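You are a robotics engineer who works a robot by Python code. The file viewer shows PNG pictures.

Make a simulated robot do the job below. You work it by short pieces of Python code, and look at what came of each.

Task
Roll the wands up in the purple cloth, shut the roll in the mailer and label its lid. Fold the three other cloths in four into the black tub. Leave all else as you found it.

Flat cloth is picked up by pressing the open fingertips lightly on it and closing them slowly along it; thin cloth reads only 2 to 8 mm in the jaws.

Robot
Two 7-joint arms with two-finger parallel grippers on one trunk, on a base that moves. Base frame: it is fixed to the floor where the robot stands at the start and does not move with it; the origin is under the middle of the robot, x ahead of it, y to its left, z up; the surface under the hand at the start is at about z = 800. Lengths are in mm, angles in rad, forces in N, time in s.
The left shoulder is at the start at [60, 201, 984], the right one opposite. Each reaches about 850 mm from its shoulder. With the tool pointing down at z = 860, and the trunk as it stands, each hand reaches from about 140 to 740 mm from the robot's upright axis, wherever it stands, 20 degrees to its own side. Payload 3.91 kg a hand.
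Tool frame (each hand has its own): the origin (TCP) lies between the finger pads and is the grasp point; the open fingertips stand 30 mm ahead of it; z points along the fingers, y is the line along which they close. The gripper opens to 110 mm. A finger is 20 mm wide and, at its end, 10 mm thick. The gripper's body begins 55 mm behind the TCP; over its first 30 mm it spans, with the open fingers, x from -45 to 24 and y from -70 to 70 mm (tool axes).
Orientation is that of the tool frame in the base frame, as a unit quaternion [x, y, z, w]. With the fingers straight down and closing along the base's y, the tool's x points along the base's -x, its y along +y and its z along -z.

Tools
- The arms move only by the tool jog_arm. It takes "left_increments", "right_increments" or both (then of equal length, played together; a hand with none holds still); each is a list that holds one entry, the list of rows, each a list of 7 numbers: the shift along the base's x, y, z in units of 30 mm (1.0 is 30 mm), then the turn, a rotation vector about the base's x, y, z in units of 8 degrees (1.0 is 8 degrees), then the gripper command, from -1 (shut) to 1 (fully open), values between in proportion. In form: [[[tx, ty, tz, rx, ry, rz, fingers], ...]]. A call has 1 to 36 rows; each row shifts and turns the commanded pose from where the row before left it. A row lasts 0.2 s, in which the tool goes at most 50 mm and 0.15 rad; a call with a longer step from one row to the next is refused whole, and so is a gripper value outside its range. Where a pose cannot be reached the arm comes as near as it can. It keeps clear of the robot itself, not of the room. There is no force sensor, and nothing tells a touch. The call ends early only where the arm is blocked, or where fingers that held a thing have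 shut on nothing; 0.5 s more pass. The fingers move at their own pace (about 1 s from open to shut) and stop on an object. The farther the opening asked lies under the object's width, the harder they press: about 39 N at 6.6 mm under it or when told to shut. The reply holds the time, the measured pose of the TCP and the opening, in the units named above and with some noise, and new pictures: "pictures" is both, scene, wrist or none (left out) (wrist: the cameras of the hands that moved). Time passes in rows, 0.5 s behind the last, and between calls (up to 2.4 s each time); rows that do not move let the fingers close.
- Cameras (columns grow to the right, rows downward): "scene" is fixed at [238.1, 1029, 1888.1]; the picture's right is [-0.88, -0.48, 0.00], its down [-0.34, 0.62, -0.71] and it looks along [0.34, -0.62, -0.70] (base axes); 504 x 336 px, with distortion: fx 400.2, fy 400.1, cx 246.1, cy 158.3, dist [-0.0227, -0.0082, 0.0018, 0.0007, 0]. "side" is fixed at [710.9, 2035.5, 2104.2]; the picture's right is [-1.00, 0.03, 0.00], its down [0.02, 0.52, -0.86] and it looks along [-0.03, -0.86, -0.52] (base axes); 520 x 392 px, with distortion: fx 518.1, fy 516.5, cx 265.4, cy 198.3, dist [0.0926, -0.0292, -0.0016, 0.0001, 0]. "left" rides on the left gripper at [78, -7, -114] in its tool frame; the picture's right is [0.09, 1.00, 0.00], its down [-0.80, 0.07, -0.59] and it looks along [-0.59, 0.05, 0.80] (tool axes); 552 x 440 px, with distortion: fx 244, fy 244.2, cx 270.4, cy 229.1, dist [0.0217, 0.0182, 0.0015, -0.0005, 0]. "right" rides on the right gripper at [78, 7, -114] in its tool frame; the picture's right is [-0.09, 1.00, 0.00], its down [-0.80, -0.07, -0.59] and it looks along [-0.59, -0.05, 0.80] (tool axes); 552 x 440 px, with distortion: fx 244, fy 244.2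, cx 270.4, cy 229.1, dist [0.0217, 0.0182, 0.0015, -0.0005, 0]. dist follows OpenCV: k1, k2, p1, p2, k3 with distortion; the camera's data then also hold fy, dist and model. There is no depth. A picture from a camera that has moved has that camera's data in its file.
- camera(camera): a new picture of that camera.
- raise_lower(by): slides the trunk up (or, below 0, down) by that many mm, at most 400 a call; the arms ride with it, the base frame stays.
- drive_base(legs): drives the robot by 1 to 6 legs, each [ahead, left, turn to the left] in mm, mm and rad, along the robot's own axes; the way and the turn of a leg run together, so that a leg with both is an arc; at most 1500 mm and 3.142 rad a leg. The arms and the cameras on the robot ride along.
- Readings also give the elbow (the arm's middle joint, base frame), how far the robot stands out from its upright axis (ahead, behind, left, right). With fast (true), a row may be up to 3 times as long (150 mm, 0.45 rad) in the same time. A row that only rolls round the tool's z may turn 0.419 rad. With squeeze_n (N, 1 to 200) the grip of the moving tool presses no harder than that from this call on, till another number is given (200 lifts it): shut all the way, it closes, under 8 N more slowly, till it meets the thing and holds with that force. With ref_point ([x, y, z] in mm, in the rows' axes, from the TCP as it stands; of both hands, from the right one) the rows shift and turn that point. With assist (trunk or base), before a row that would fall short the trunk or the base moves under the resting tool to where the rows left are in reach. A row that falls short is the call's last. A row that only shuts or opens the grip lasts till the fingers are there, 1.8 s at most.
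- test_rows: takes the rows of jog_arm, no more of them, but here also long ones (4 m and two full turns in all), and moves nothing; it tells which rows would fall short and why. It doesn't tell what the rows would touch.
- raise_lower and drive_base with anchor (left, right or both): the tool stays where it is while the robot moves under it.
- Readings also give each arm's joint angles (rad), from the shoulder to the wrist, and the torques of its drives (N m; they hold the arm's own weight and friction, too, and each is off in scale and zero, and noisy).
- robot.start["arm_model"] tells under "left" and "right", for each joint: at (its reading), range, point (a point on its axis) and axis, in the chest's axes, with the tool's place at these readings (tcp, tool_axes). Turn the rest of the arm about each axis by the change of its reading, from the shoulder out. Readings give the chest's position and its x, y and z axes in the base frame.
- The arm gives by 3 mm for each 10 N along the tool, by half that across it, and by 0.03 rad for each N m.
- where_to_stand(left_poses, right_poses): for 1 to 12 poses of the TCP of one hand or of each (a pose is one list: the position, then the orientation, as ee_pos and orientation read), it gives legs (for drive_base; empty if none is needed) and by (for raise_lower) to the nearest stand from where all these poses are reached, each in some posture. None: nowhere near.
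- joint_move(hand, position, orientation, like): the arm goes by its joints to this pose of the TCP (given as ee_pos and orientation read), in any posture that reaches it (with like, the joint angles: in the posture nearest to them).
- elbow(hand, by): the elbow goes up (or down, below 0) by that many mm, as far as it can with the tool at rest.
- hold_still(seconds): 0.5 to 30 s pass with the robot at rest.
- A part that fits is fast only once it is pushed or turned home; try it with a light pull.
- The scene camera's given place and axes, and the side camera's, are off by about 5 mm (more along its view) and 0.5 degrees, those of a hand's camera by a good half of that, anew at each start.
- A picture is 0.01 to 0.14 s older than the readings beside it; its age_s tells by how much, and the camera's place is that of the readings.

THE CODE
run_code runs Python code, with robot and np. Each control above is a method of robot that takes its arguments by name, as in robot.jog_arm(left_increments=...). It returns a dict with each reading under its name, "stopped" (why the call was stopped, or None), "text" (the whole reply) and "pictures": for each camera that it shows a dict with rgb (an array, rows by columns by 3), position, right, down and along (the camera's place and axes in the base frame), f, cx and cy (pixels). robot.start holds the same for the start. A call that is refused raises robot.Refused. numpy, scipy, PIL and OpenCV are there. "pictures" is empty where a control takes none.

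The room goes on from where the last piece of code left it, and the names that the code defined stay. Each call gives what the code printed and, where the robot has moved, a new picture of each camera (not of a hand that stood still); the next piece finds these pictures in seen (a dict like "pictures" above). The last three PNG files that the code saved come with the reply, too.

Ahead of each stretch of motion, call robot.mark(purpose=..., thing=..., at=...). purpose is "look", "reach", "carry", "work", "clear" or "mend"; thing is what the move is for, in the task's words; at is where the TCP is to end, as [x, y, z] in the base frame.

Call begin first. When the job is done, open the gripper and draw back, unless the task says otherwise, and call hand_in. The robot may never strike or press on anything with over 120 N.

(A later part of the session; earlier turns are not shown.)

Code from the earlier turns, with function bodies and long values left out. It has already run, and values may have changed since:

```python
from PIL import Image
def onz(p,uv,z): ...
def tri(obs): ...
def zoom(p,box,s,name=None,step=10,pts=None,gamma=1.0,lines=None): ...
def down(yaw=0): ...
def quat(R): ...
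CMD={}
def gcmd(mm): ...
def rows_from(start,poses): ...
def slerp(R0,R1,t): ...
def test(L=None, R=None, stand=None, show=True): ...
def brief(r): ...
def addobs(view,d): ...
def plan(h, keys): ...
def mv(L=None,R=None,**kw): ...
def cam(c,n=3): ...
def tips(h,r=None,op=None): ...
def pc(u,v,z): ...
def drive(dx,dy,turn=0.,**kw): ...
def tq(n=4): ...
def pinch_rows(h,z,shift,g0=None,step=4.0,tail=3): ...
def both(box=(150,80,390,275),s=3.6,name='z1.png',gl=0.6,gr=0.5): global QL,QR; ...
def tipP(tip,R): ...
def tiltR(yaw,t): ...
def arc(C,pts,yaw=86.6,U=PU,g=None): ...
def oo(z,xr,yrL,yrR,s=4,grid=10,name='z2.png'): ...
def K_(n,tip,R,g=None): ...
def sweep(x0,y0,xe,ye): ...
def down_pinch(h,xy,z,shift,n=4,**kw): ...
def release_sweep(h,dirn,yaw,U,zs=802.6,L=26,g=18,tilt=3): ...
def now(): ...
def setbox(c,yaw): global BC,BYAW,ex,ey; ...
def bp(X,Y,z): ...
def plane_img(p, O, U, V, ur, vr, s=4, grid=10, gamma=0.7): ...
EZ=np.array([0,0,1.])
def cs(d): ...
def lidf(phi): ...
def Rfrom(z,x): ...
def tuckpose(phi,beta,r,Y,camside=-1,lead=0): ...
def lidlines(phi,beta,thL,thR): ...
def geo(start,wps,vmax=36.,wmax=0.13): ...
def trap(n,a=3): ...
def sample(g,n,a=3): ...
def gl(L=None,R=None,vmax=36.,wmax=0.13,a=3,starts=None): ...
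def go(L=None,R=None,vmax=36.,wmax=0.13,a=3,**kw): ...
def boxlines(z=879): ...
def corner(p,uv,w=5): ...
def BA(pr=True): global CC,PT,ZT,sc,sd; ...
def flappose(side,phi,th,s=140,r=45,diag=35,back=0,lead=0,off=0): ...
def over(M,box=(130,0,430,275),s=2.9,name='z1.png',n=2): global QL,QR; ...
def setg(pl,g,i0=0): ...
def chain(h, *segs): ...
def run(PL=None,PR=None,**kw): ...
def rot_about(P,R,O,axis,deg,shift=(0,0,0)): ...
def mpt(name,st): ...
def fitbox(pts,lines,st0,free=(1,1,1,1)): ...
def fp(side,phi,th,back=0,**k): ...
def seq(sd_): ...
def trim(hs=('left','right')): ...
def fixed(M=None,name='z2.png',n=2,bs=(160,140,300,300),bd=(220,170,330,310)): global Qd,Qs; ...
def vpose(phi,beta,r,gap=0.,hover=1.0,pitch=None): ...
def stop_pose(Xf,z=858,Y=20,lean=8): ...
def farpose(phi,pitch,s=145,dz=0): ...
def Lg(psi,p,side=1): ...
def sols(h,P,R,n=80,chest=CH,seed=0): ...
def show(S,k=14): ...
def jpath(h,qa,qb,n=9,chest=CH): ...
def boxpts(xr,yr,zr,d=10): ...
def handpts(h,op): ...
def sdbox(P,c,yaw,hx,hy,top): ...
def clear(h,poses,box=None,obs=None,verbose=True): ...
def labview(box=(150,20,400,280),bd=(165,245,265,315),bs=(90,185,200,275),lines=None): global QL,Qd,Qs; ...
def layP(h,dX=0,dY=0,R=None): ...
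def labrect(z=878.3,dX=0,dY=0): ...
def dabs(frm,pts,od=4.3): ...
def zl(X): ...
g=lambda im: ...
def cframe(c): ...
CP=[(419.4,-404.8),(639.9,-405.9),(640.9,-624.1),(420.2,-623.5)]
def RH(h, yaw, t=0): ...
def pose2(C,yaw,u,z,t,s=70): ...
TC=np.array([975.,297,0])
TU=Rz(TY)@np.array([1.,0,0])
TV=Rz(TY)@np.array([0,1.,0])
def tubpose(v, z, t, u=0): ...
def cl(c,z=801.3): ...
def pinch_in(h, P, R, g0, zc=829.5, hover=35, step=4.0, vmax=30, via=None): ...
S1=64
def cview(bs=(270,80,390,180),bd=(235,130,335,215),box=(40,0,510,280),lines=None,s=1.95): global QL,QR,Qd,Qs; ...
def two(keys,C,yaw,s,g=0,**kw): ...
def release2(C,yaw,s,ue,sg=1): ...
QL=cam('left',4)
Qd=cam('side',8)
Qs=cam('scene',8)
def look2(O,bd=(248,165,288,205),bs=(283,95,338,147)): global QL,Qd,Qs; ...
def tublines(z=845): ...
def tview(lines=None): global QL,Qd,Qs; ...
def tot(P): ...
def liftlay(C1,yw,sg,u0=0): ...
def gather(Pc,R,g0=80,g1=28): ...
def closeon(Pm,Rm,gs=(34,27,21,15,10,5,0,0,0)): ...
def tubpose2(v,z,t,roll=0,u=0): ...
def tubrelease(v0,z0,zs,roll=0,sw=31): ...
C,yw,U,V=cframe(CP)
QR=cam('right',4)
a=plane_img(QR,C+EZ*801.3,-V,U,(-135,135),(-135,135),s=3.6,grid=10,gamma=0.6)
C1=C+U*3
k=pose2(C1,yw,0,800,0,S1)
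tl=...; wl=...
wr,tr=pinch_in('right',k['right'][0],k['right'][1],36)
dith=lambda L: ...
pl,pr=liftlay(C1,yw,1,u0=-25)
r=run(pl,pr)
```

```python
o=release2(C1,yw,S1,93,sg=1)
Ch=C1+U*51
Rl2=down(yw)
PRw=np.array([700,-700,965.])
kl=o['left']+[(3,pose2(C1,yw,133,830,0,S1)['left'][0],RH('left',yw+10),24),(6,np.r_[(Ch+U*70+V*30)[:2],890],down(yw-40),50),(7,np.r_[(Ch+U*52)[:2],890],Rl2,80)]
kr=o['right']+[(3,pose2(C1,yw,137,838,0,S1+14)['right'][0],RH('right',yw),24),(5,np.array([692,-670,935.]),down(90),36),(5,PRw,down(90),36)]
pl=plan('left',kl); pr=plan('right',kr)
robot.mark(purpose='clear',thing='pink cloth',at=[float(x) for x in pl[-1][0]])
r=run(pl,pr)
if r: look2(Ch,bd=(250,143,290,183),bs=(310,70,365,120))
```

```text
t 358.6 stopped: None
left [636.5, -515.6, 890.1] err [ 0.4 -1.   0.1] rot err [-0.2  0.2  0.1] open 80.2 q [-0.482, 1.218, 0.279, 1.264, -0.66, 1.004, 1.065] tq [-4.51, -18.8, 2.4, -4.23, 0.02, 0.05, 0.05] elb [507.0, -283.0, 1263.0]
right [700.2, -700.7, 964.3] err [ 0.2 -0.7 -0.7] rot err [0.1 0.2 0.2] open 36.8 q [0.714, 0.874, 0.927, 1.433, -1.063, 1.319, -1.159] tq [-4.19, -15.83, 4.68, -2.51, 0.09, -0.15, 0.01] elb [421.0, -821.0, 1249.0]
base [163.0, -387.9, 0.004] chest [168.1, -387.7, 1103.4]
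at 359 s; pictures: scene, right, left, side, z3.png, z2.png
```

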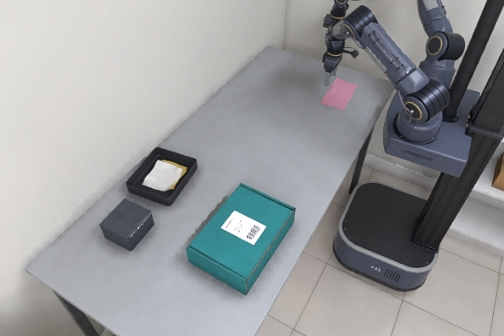

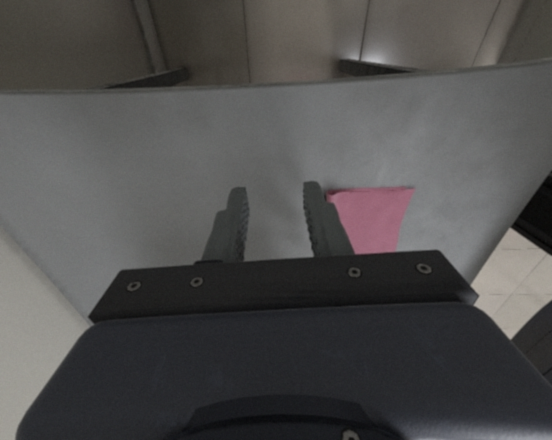

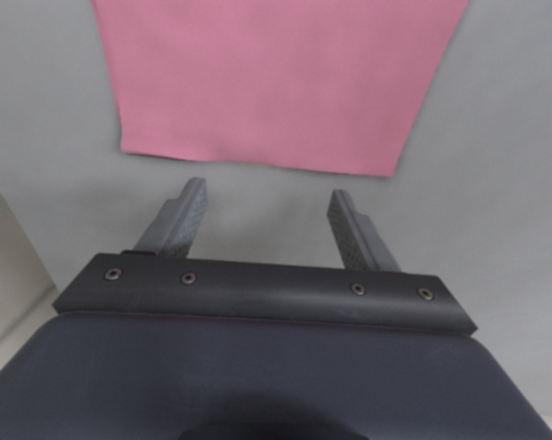

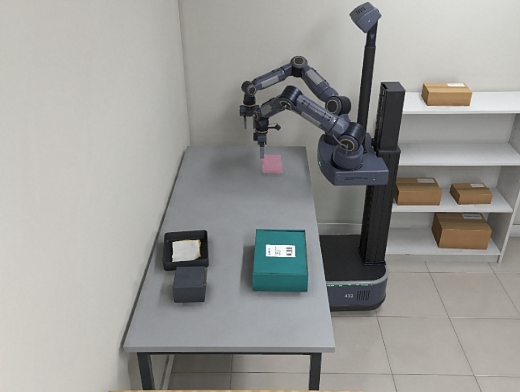

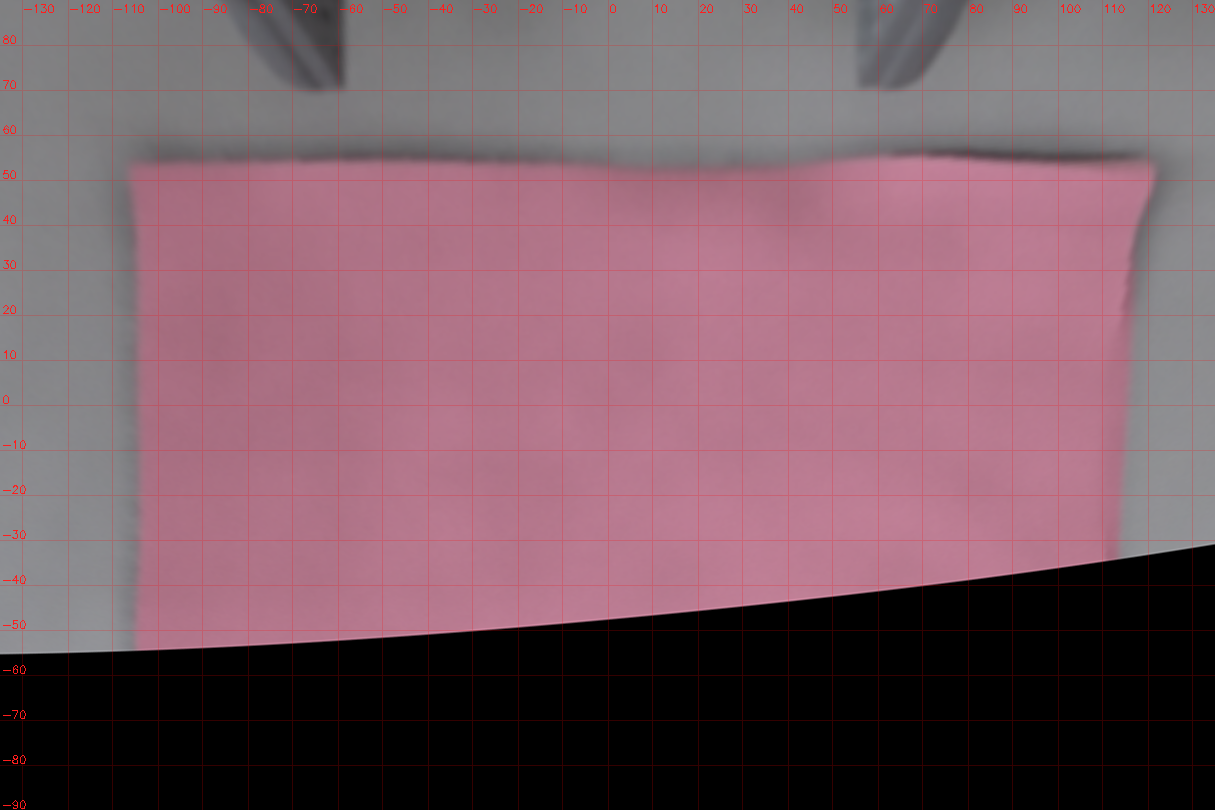

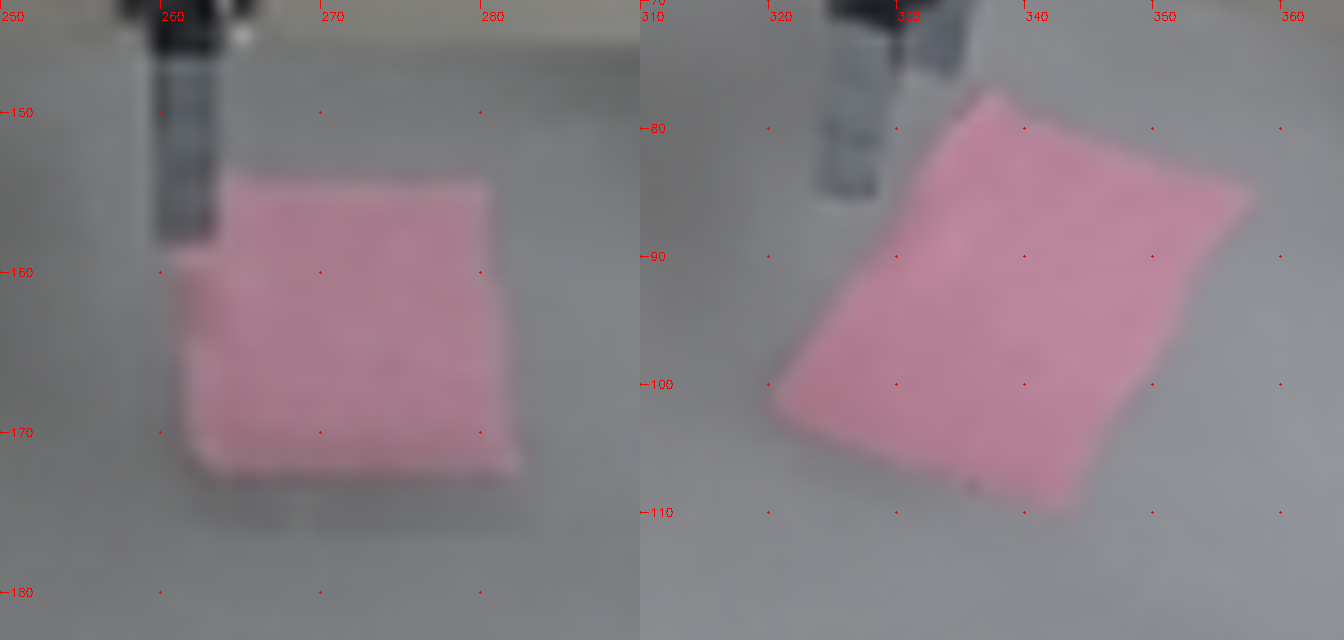

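```python
Pc=np.r_[(Ch-V*5.5+U*51.5)[:2],830.3]; Pm=np.r_[(Ch-V*5+U*1)[:2],833.0]
pl,_=gl(L=[(Pc+[0,0,4],Rl2,80)],vmax=22,a=2)
pl+=[(Pc+[0,0,1],Rl2,80),(Pc,Rl2,80)]+[(Pc+[0,0,0.06*((i+1)%2)],Rl2,float(g)) for i,g in enumerate([74,68,62,56,50,44,38,32,26,20,15,15,15])]
old=CMD['left']; CMD['left']=list(pl[-1]); pl+=plan('left',[(1,Pc+[0,0,5],None,15),(2,Pc+[0,0,9],None,44),(3,Pm+U*12+[0,0,11],None,46),(2,Pm+[0,0,7],None,46)]); CMD['left']=old
robot.mark(purpose='work',thing='pink cloth',at=[float(x) for x in pl[-1][0]])
r=run(pl,None)
look2(Ch,bd=(250,143,290,183),bs=(310,70,365,120)); zoom(QL,(0,0,552,280),2.6,'z1.png',step=20)
```

```text
t 376.4 stopped: None
left [584.9, -520.6, 840.4] err [-0.2 -1.   0.4] rot err [-0.1  0.2  0.1] open 44.8 q [-0.538, 1.257, 0.23, 1.422, -0.702, 0.827, 1.21] tq [-4.09, -18.99, 2.62, -3.41, 0.01, -0.03, -0.02] elb [502.0, -303.0, 1257.0]
right [700.2, -700.8, 964.4] err [ 0.2 -0.8 -0.6] rot err [0.2 0.2 0.2] open 36.8 q [0.714, 0.873, 0.929, 1.433, -1.063, 1.321, -1.161] tq [-4.21, -15.85, 4.87, -2.44, 0.08, -0.13, 0.05] elb [421.0, -821.0, 1249.0]
base [163.0, -387.9, 0.004] chest [168.0, -387.8, 1102.5]
at 376 s; pictures: scene, left, side, z3.png, z2.png, z1.png
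```

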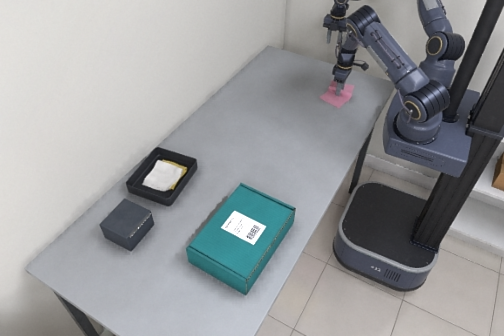

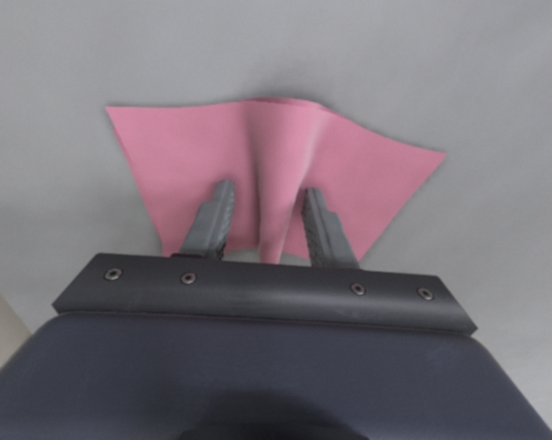

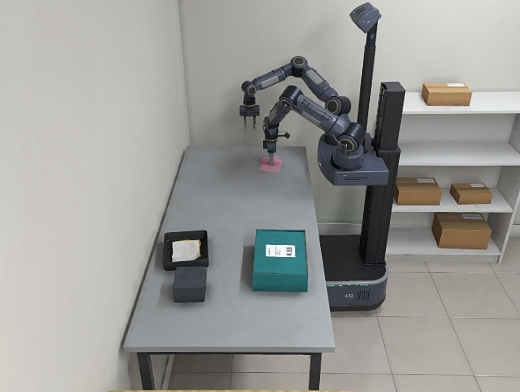

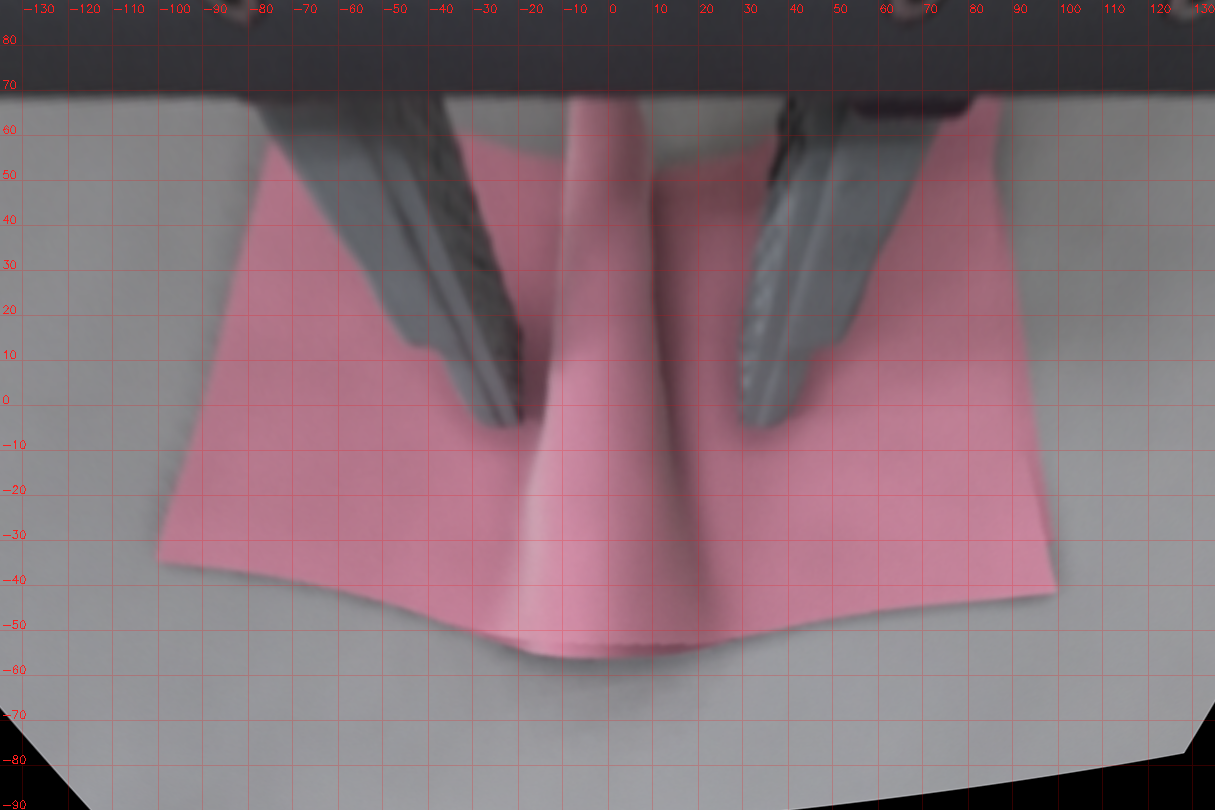

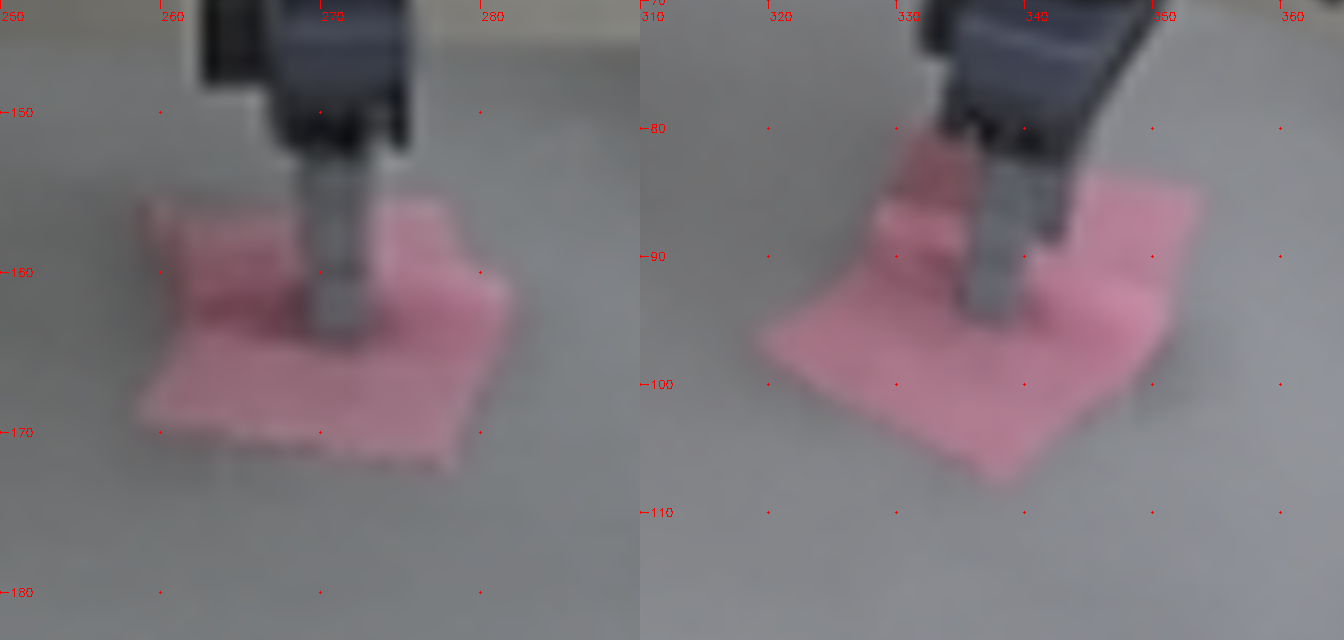

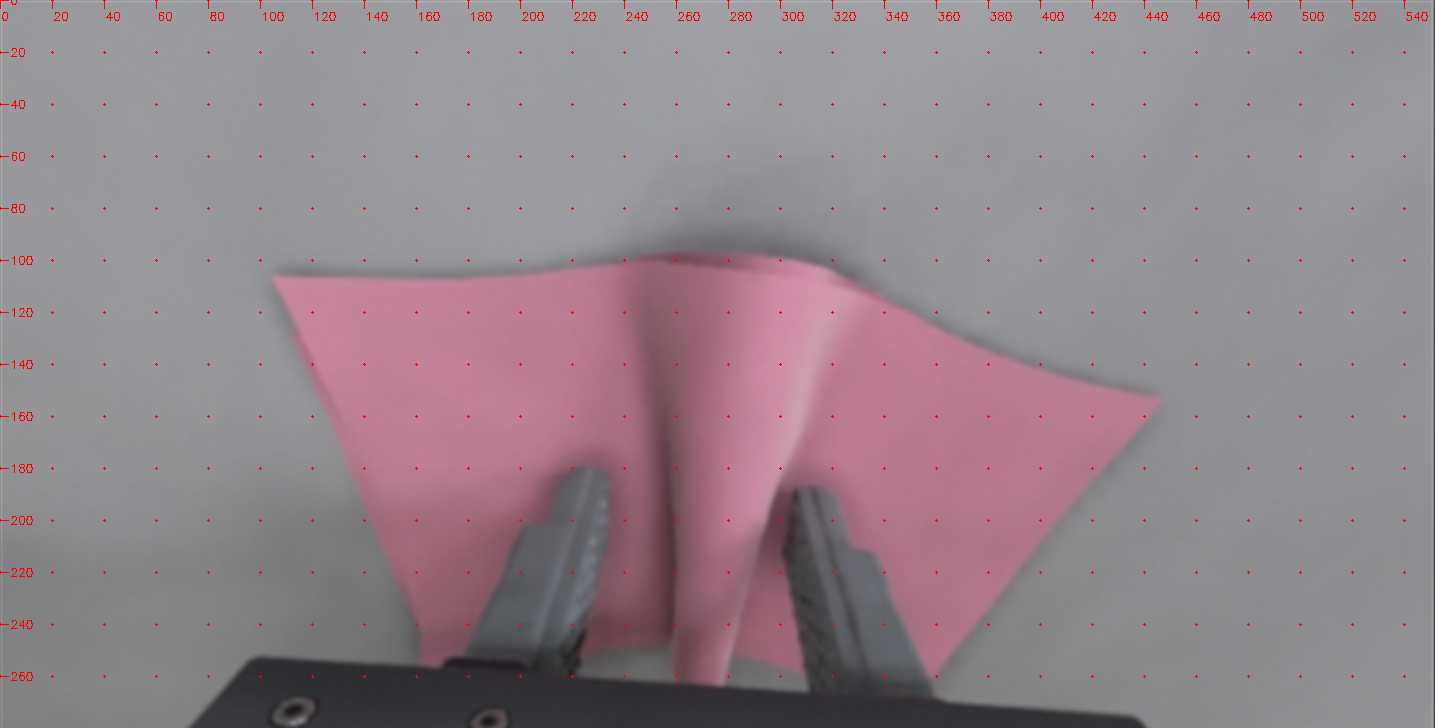

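```python
Rm=down(yw-2)
Pm=np.r_[(Ch-V*1.2+U*0.5)[:2],832.8]
robot.mark(purpose='reach',thing='pink cloth',at=[float(x) for x in Pm])
r=run(closeon(Pm,Rm),None,squeeze_n=25)
look2(Ch,bd=(250,143,290,183),bs=(310,70,365,120))
```

```text
t 380.5 stopped: None
left [584.5, -516.8, 833.6] err [-0.1 -1.   0.8] rot err [-0.1 -0.1  0.2] open 2.6 q [-0.531, 1.264, 0.223, 1.435, -0.717, 0.808, 1.185] tq [-4.08, -18.34, 2.6, -3.42, 0.01, -0.03, 0.04] elb [503.0, -303.0, 1255.0]
right [700.2, -700.8, 964.3] err [ 0.2 -0.8 -0.7] rot err [0.2 0.2 0.2] open 36.8 q [0.714, 0.873, 0.929, 1.433, -1.063, 1.321, -1.161] tq [-4.17, -16.09, 4.88, -2.6, 0.11, -0.13, 0.02] elb [421.0, -821.0, 1249.0]
base [163.0, -387.9, 0.004] chest [168.0, -387.8, 1102.5]
at 381 s; pictures: scene, left, side, z3.png, z2.png
```

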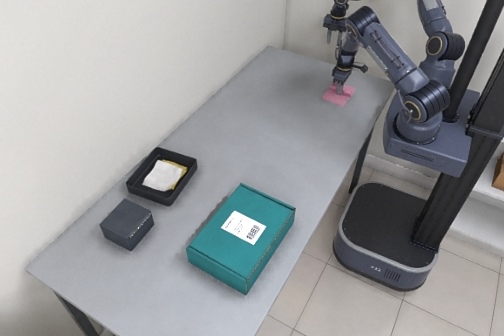

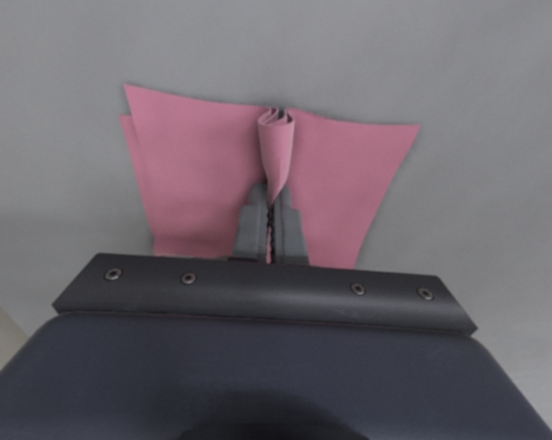

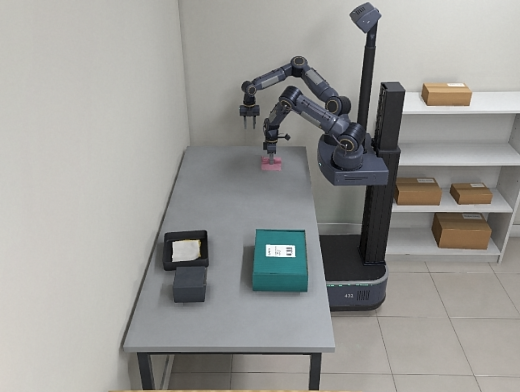

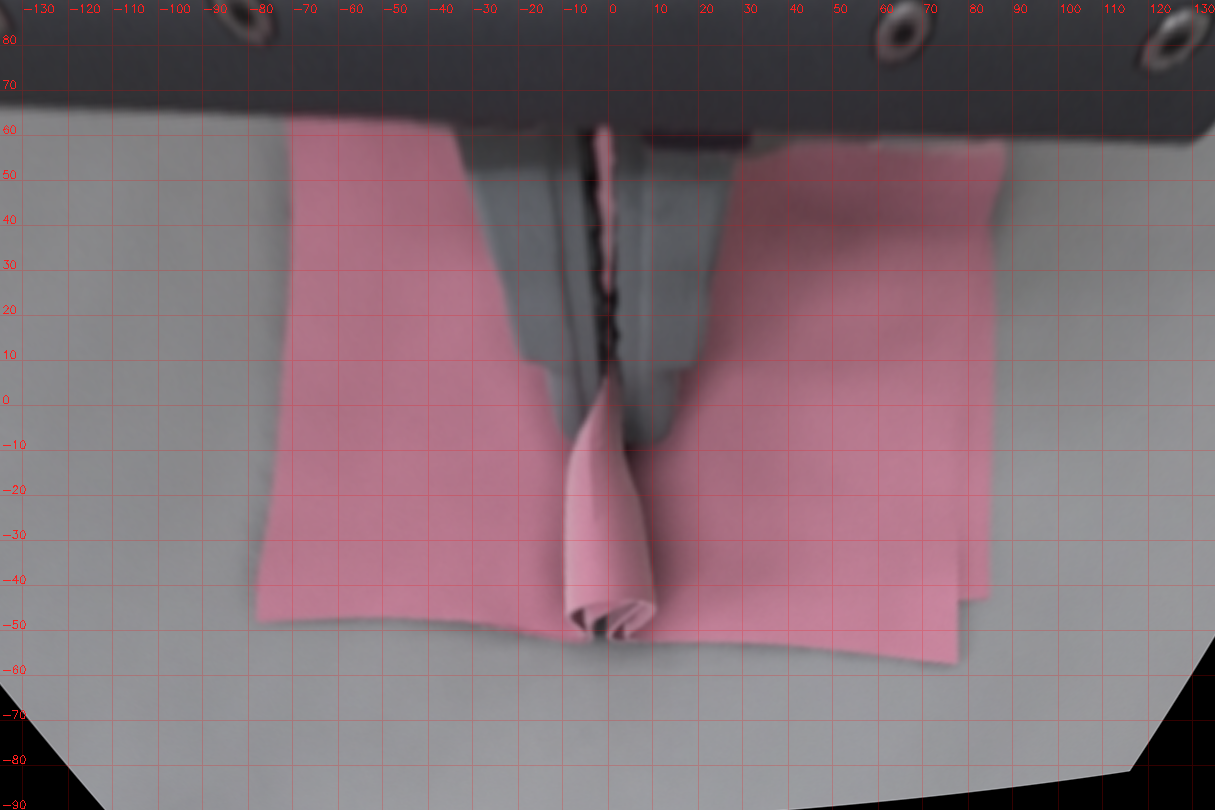

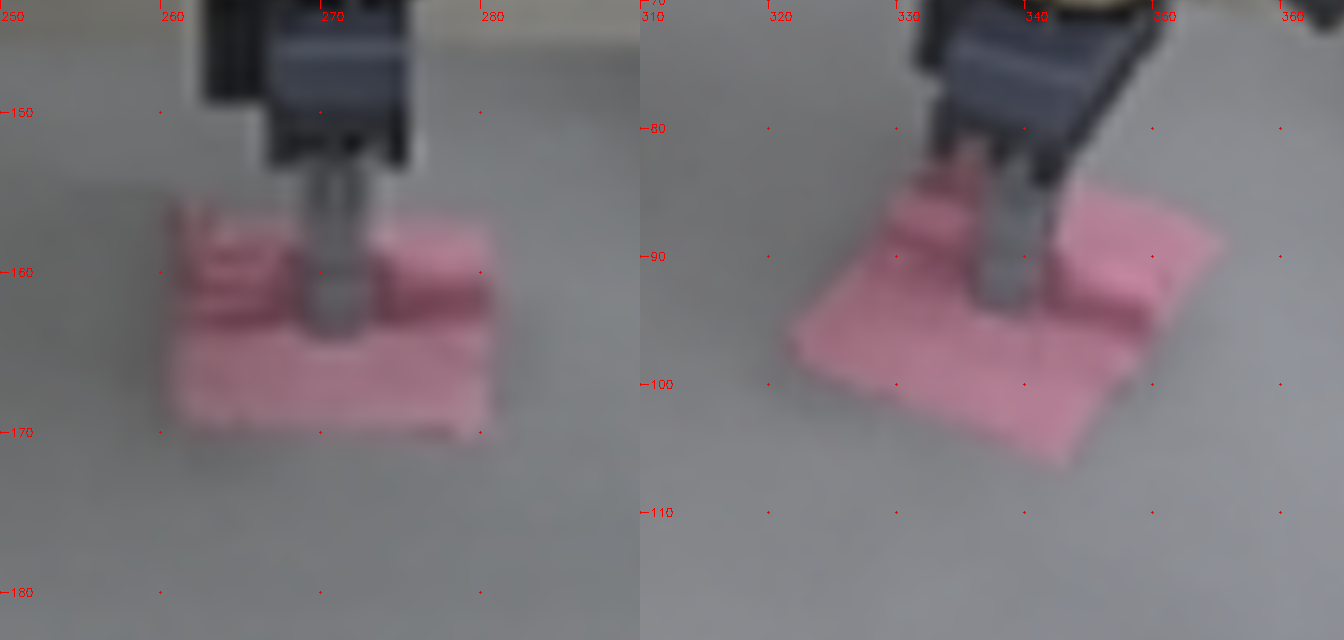

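```python
P0=CMD['left'][0].copy(); Pt,Rt=tubpose(62,955,7)
D=np.array([315-163.0,-30+387.9,0]); Pt0=Pt-D
pl=plan('left',[(6,P0+[0,0,88],Rm,0),(3,P0+[18,38,140],Rm,0),(7,(P0+Pt0)/2+[10,10,78],slerp(Rm,Rt,.5),0),(10,Pt0,Rt,0)])
robot.mark(purpose='carry',thing='pink cloth',at=[float(x) for x in Pt])
r=run(pl,None)
if r and not r['stopped'] and r['left_opening']>2.0:
    r=drive(D[0],D[1])
    tview(); print(tot(CMD['left'][0]+CMD['left'][1][:,2]*30))
```

```text
t 386.9 stopped: None
left [818.0, -3.7, 985.2] err [-0.3 -1.   0.4] rot err [ 0.1 -0.2  0.1] open 2.6 q [0.253, 1.049, 0.192, 0.637, -0.642, 1.417, 0.005] tq [-5.99, -20.92, 1.5, -5.67, -0.11, 0.08, -0.03] elb [509.0, -58.0, 1237.0]
right [700.0, -699.8, 964.7] err [-0.   0.2 -0.3] rot err [0.1 0.2 0.2] open 36.8 q [0.716, 0.873, 0.929, 1.436, -1.063, 1.318, -1.159] tq [-4.23, -15.93, 4.87, -2.66, 0.08, -0.11, 0.01] elb [421.0, -822.0, 1250.0]
base [163.0, -387.9, 0.004] chest [168.4, -386.4, 1103.6]
t 389.7 stopped: None
left [966.8, 361.2, 984.6] err [0. 0. 0.] rot err [0. 0. 0.] open 2.6 q [0.253, 1.054, 0.192, 0.63, -0.641, 1.421, 0.003] tq [-5.5, -21.31, 1.22, -5.68, -0.09, 0.01, 0.02] elb [658.0, 305.0, 1235.0]
right [852.4, -335.2, 964.7] err [0. 0. 0.] rot err [0. 0. 0.] open 36.8 q [0.716, 0.873, 0.929, 1.436, -1.063, 1.318, -1.159] tq [-4.08, -15.88, 4.89, -2.69, 0.12, -0.14, 0.02] elb [574.0, -459.0, 1250.0]
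base [318.2, -20.2, 0.006] chest [319.0, -25.0, 1103.6]
[ -3.1  68.3 954.8]
at 390 s; pictures: scene, right, left, side, z1.png, z2.png
```

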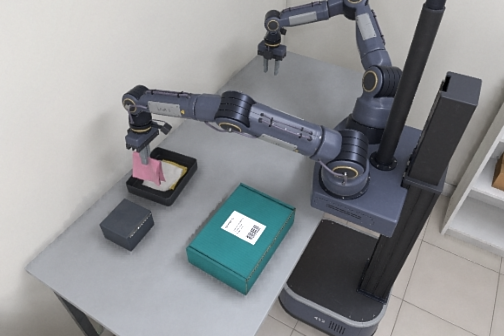

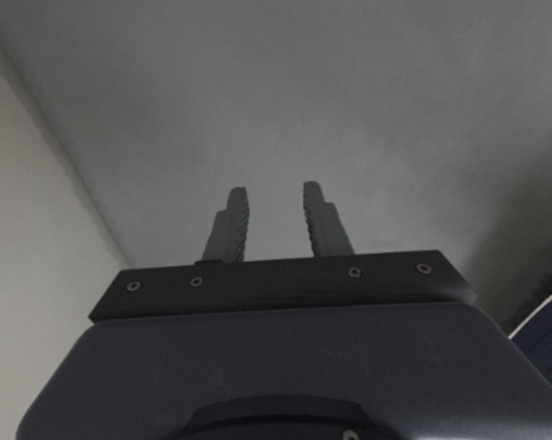

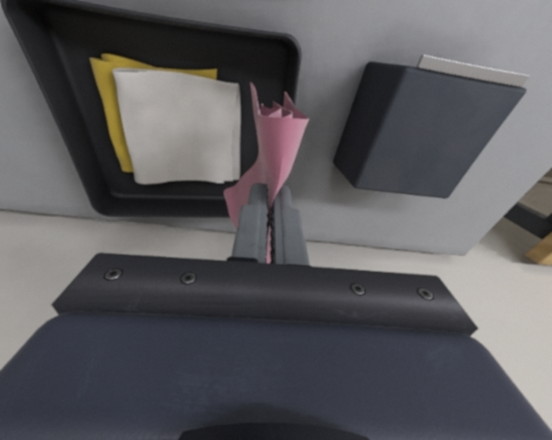

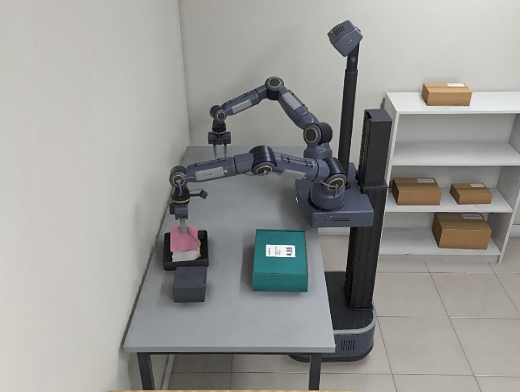

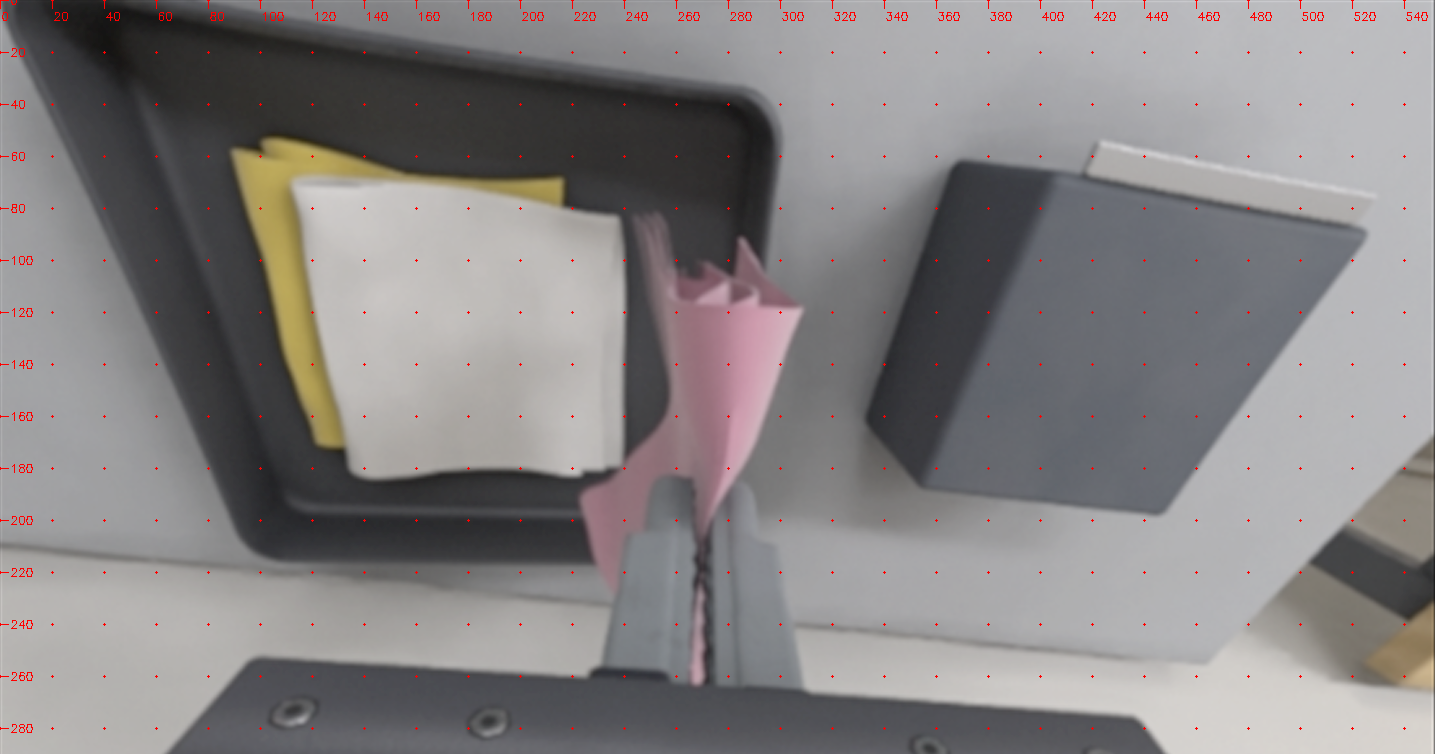

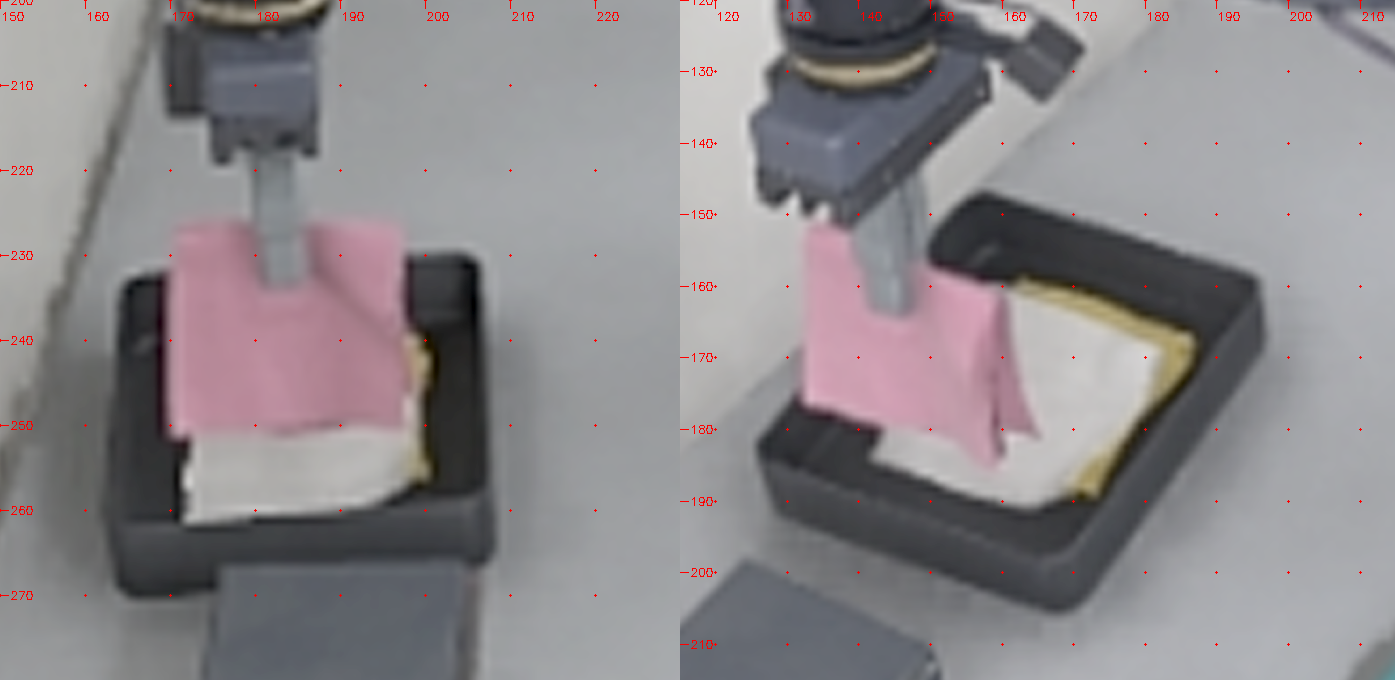

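```python
for nme,o in {'lead near':[(QL,(248,82)),(Qs,(165.5,181.3))],'trail near':[(QL,(284.7,91)),(Qs,(158.5,185.7)),(Qd,(197,250.3))],'trail far':[(Qd,(170,251.7)),(Qs,(132.3,176.8))]}.items():
    X,e=tri(o); print(nme,tot(X),e)
for z in(865,875,885): print(tot(onz(QL,(223,190),z)))
print('white',[(tot(tri(o)[0]),tri(o)[1]) for o in([(QL,(112,69)),(Qs,(182.3,168.7))],[(QL,(239.5,180)),(Qs,(141.5,184.3)),(Qd,(171.7,261.7))],[(QL,(238,83)),(Qs,(167,190.5))])])
```

```text
lead near [-57.5  56.5 873.1] [0.19, 0.04]
trail near [-51.8  86.  878.6] [4.55, 0.62, 0.3]
trail far [ 52.6  89.8 882.6] [0.3, 0.34]
[ 40.8  35.4 865. ]
[ 35.5  35.8 875. ]
[ 30.3  36.2 885. ]
white [(array([-49.7, -58.3, 822. ]), [0.21, 0.03]), (array([ 55.2,  54.4, 807. ]), [0.9, 0.35, 0.23]), (array([-49.9,  50. , 815.1]), [0.12, 0.03])]
at 390 s; pictures: none, as the robot has not moved
```

```python
KL=[(68,925,13),(63,898,20),(44,894,24),(22,886,28),(-1,871,32),(-22,852,35),(-40,829,38)]
pl,_=gl(L=[tubpose2(*a)+(0,) for a in KL],vmax=14,wmax=0.08); print(len(pl))
clear('left',pl)
robot.mark(purpose='carry',thing='pink cloth',at=[float(x) for x in pl[-1][0]])
r=run(pl,None)
tview()
```

```text
18
left {('tub', 'tip'): (18.8, 17), ('table', 'tip'): (22.8, 17), ('tub', 'finger'): (29.7, 17), ('wallR', 'finger'): (18.0, 17)}
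t 395.1 stopped: None
left [979.7, 239.4, 852.8] err [0.  0.7 0.2] rot err [-0.   0.1 -0.1] open 2.6 q [-0.084, 1.459, -0.11, 0.592, -0.918, 1.377, 0.471] tq [-5.35, -21.57, 0.33, -5.53, -0.41, 0.44, -0.05] elb [709.0, 165.0, 1149.0]
right [852.2, -336.1, 964.6] err [-0.2 -0.9 -0.1] rot err [0. 0. 0.] open 36.8 q [0.716, 0.873, 0.929, 1.436, -1.063, 1.318, -1.159] tq [-4.35, -15.9, 4.91, -2.57, 0.13, -0.14, 0.03] elb [574.0, -459.0, 1250.0]
base [318.2, -20.3, 0.006] chest [319.0, -25.9, 1103.5]
at 395 s; pictures: scene, left, side, z1.png, z2.png
```

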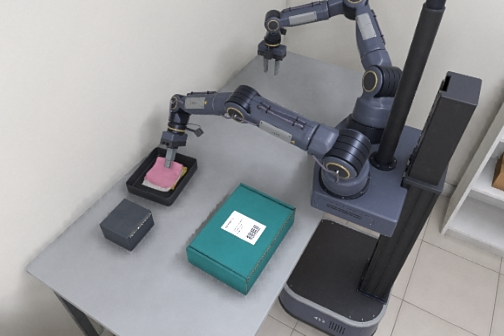

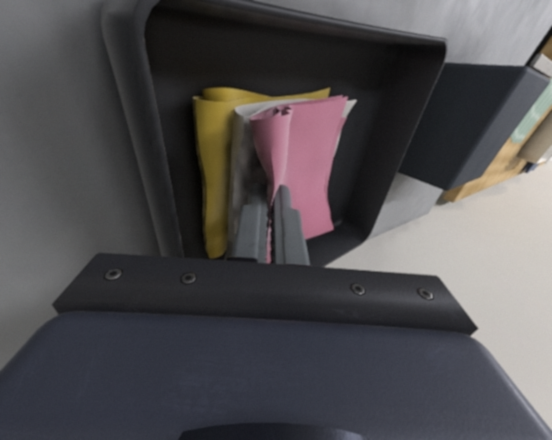

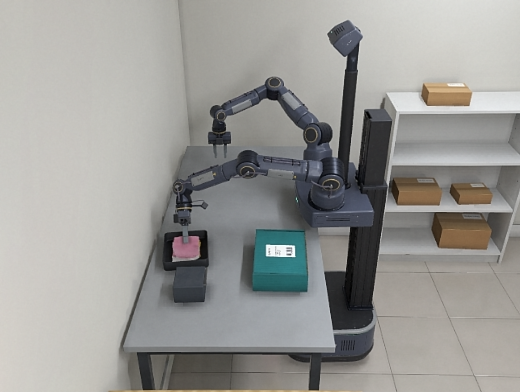

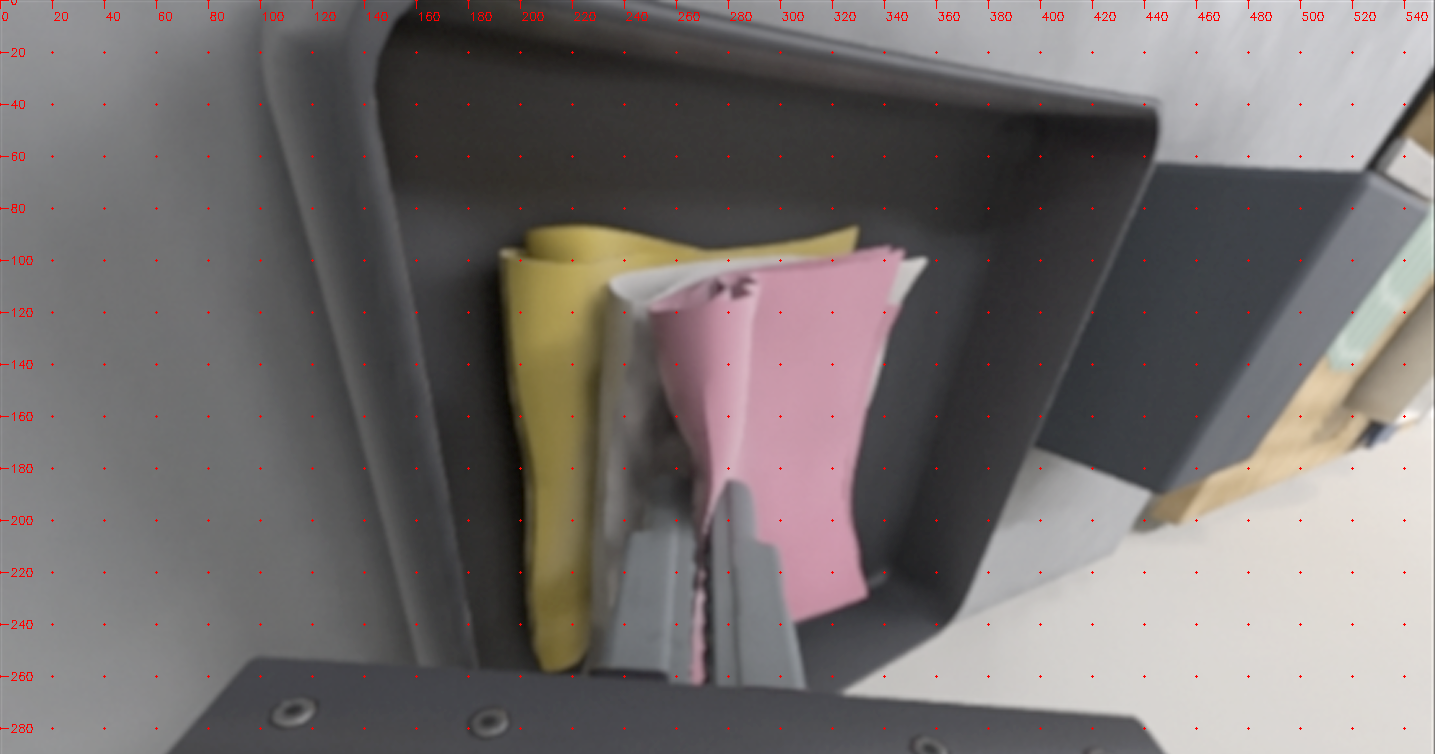

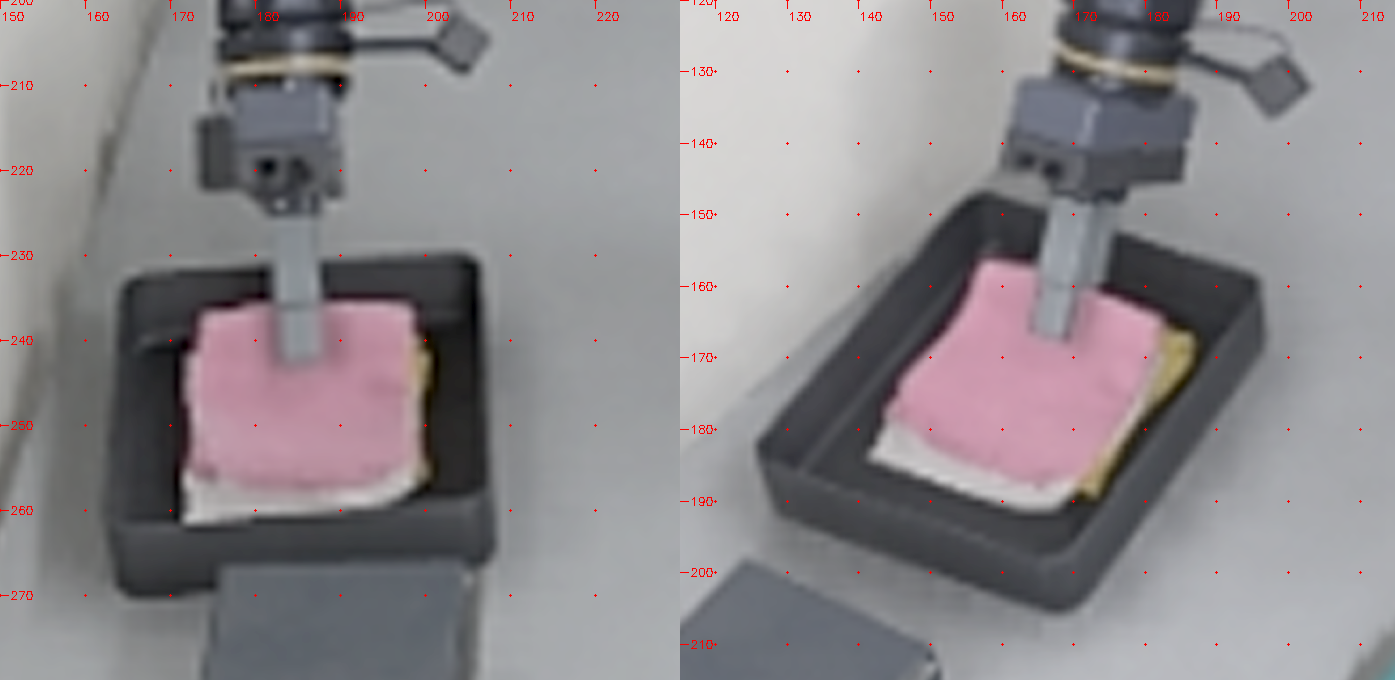

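```python
pl=tubrelease(-40,829,830,sw=28); clear('left',pl)
robot.mark(purpose='clear',thing='pink cloth',at=[float(x) for x in pl[-1][0]])
r=run(pl,None)
tview()
a=plane_img(QL,TC+EZ*820,-TV,TU,(-110,110),(-95,95),s=4.5,grid=10,gamma=1.0); Image.fromarray(a).save('z3.png')
```

```text
left {('tub', 'tip'): (14.3, 0), ('table', 'tip'): (18.3, 0), ('wallR', 'tip'): (11.8, 10), ('tub', 'finger'): (25.2, 0), ('table', 'finger'): (29.2, 0), ('wallR', 'finger'): (6.7, 9)}
t 399.0 stopped: None
left [979.2, 232.2, 929.8] err [-1.  -0.  -0.2] rot err [ 0.1 -0.1 -0.2] open 23.9 q [0.152, 1.14, 0.253, 0.752, -0.606, 1.295, 0.204] tq [-5.09, -20.97, 1.97, -5.26, 0.01, -0.1, 0.05] elb [678.0, 270.0, 1221.0]
right [852.2, -335.8, 964.7] err [-0.2 -0.6  0. ] rot err [0. 0. 0.] open 36.8 q [0.716, 0.873, 0.929, 1.436, -1.063, 1.318, -1.159] tq [-4.16, -15.65, 4.9, -2.72, 0.1, -0.12, 0.03] elb [574.0, -459.0, 1249.0]
base [318.2, -20.3, 0.006] chest [318.9, -25.5, 1103.3]
at 399 s; pictures: scene, left, side, z1.png, z2.png, z3.png
```

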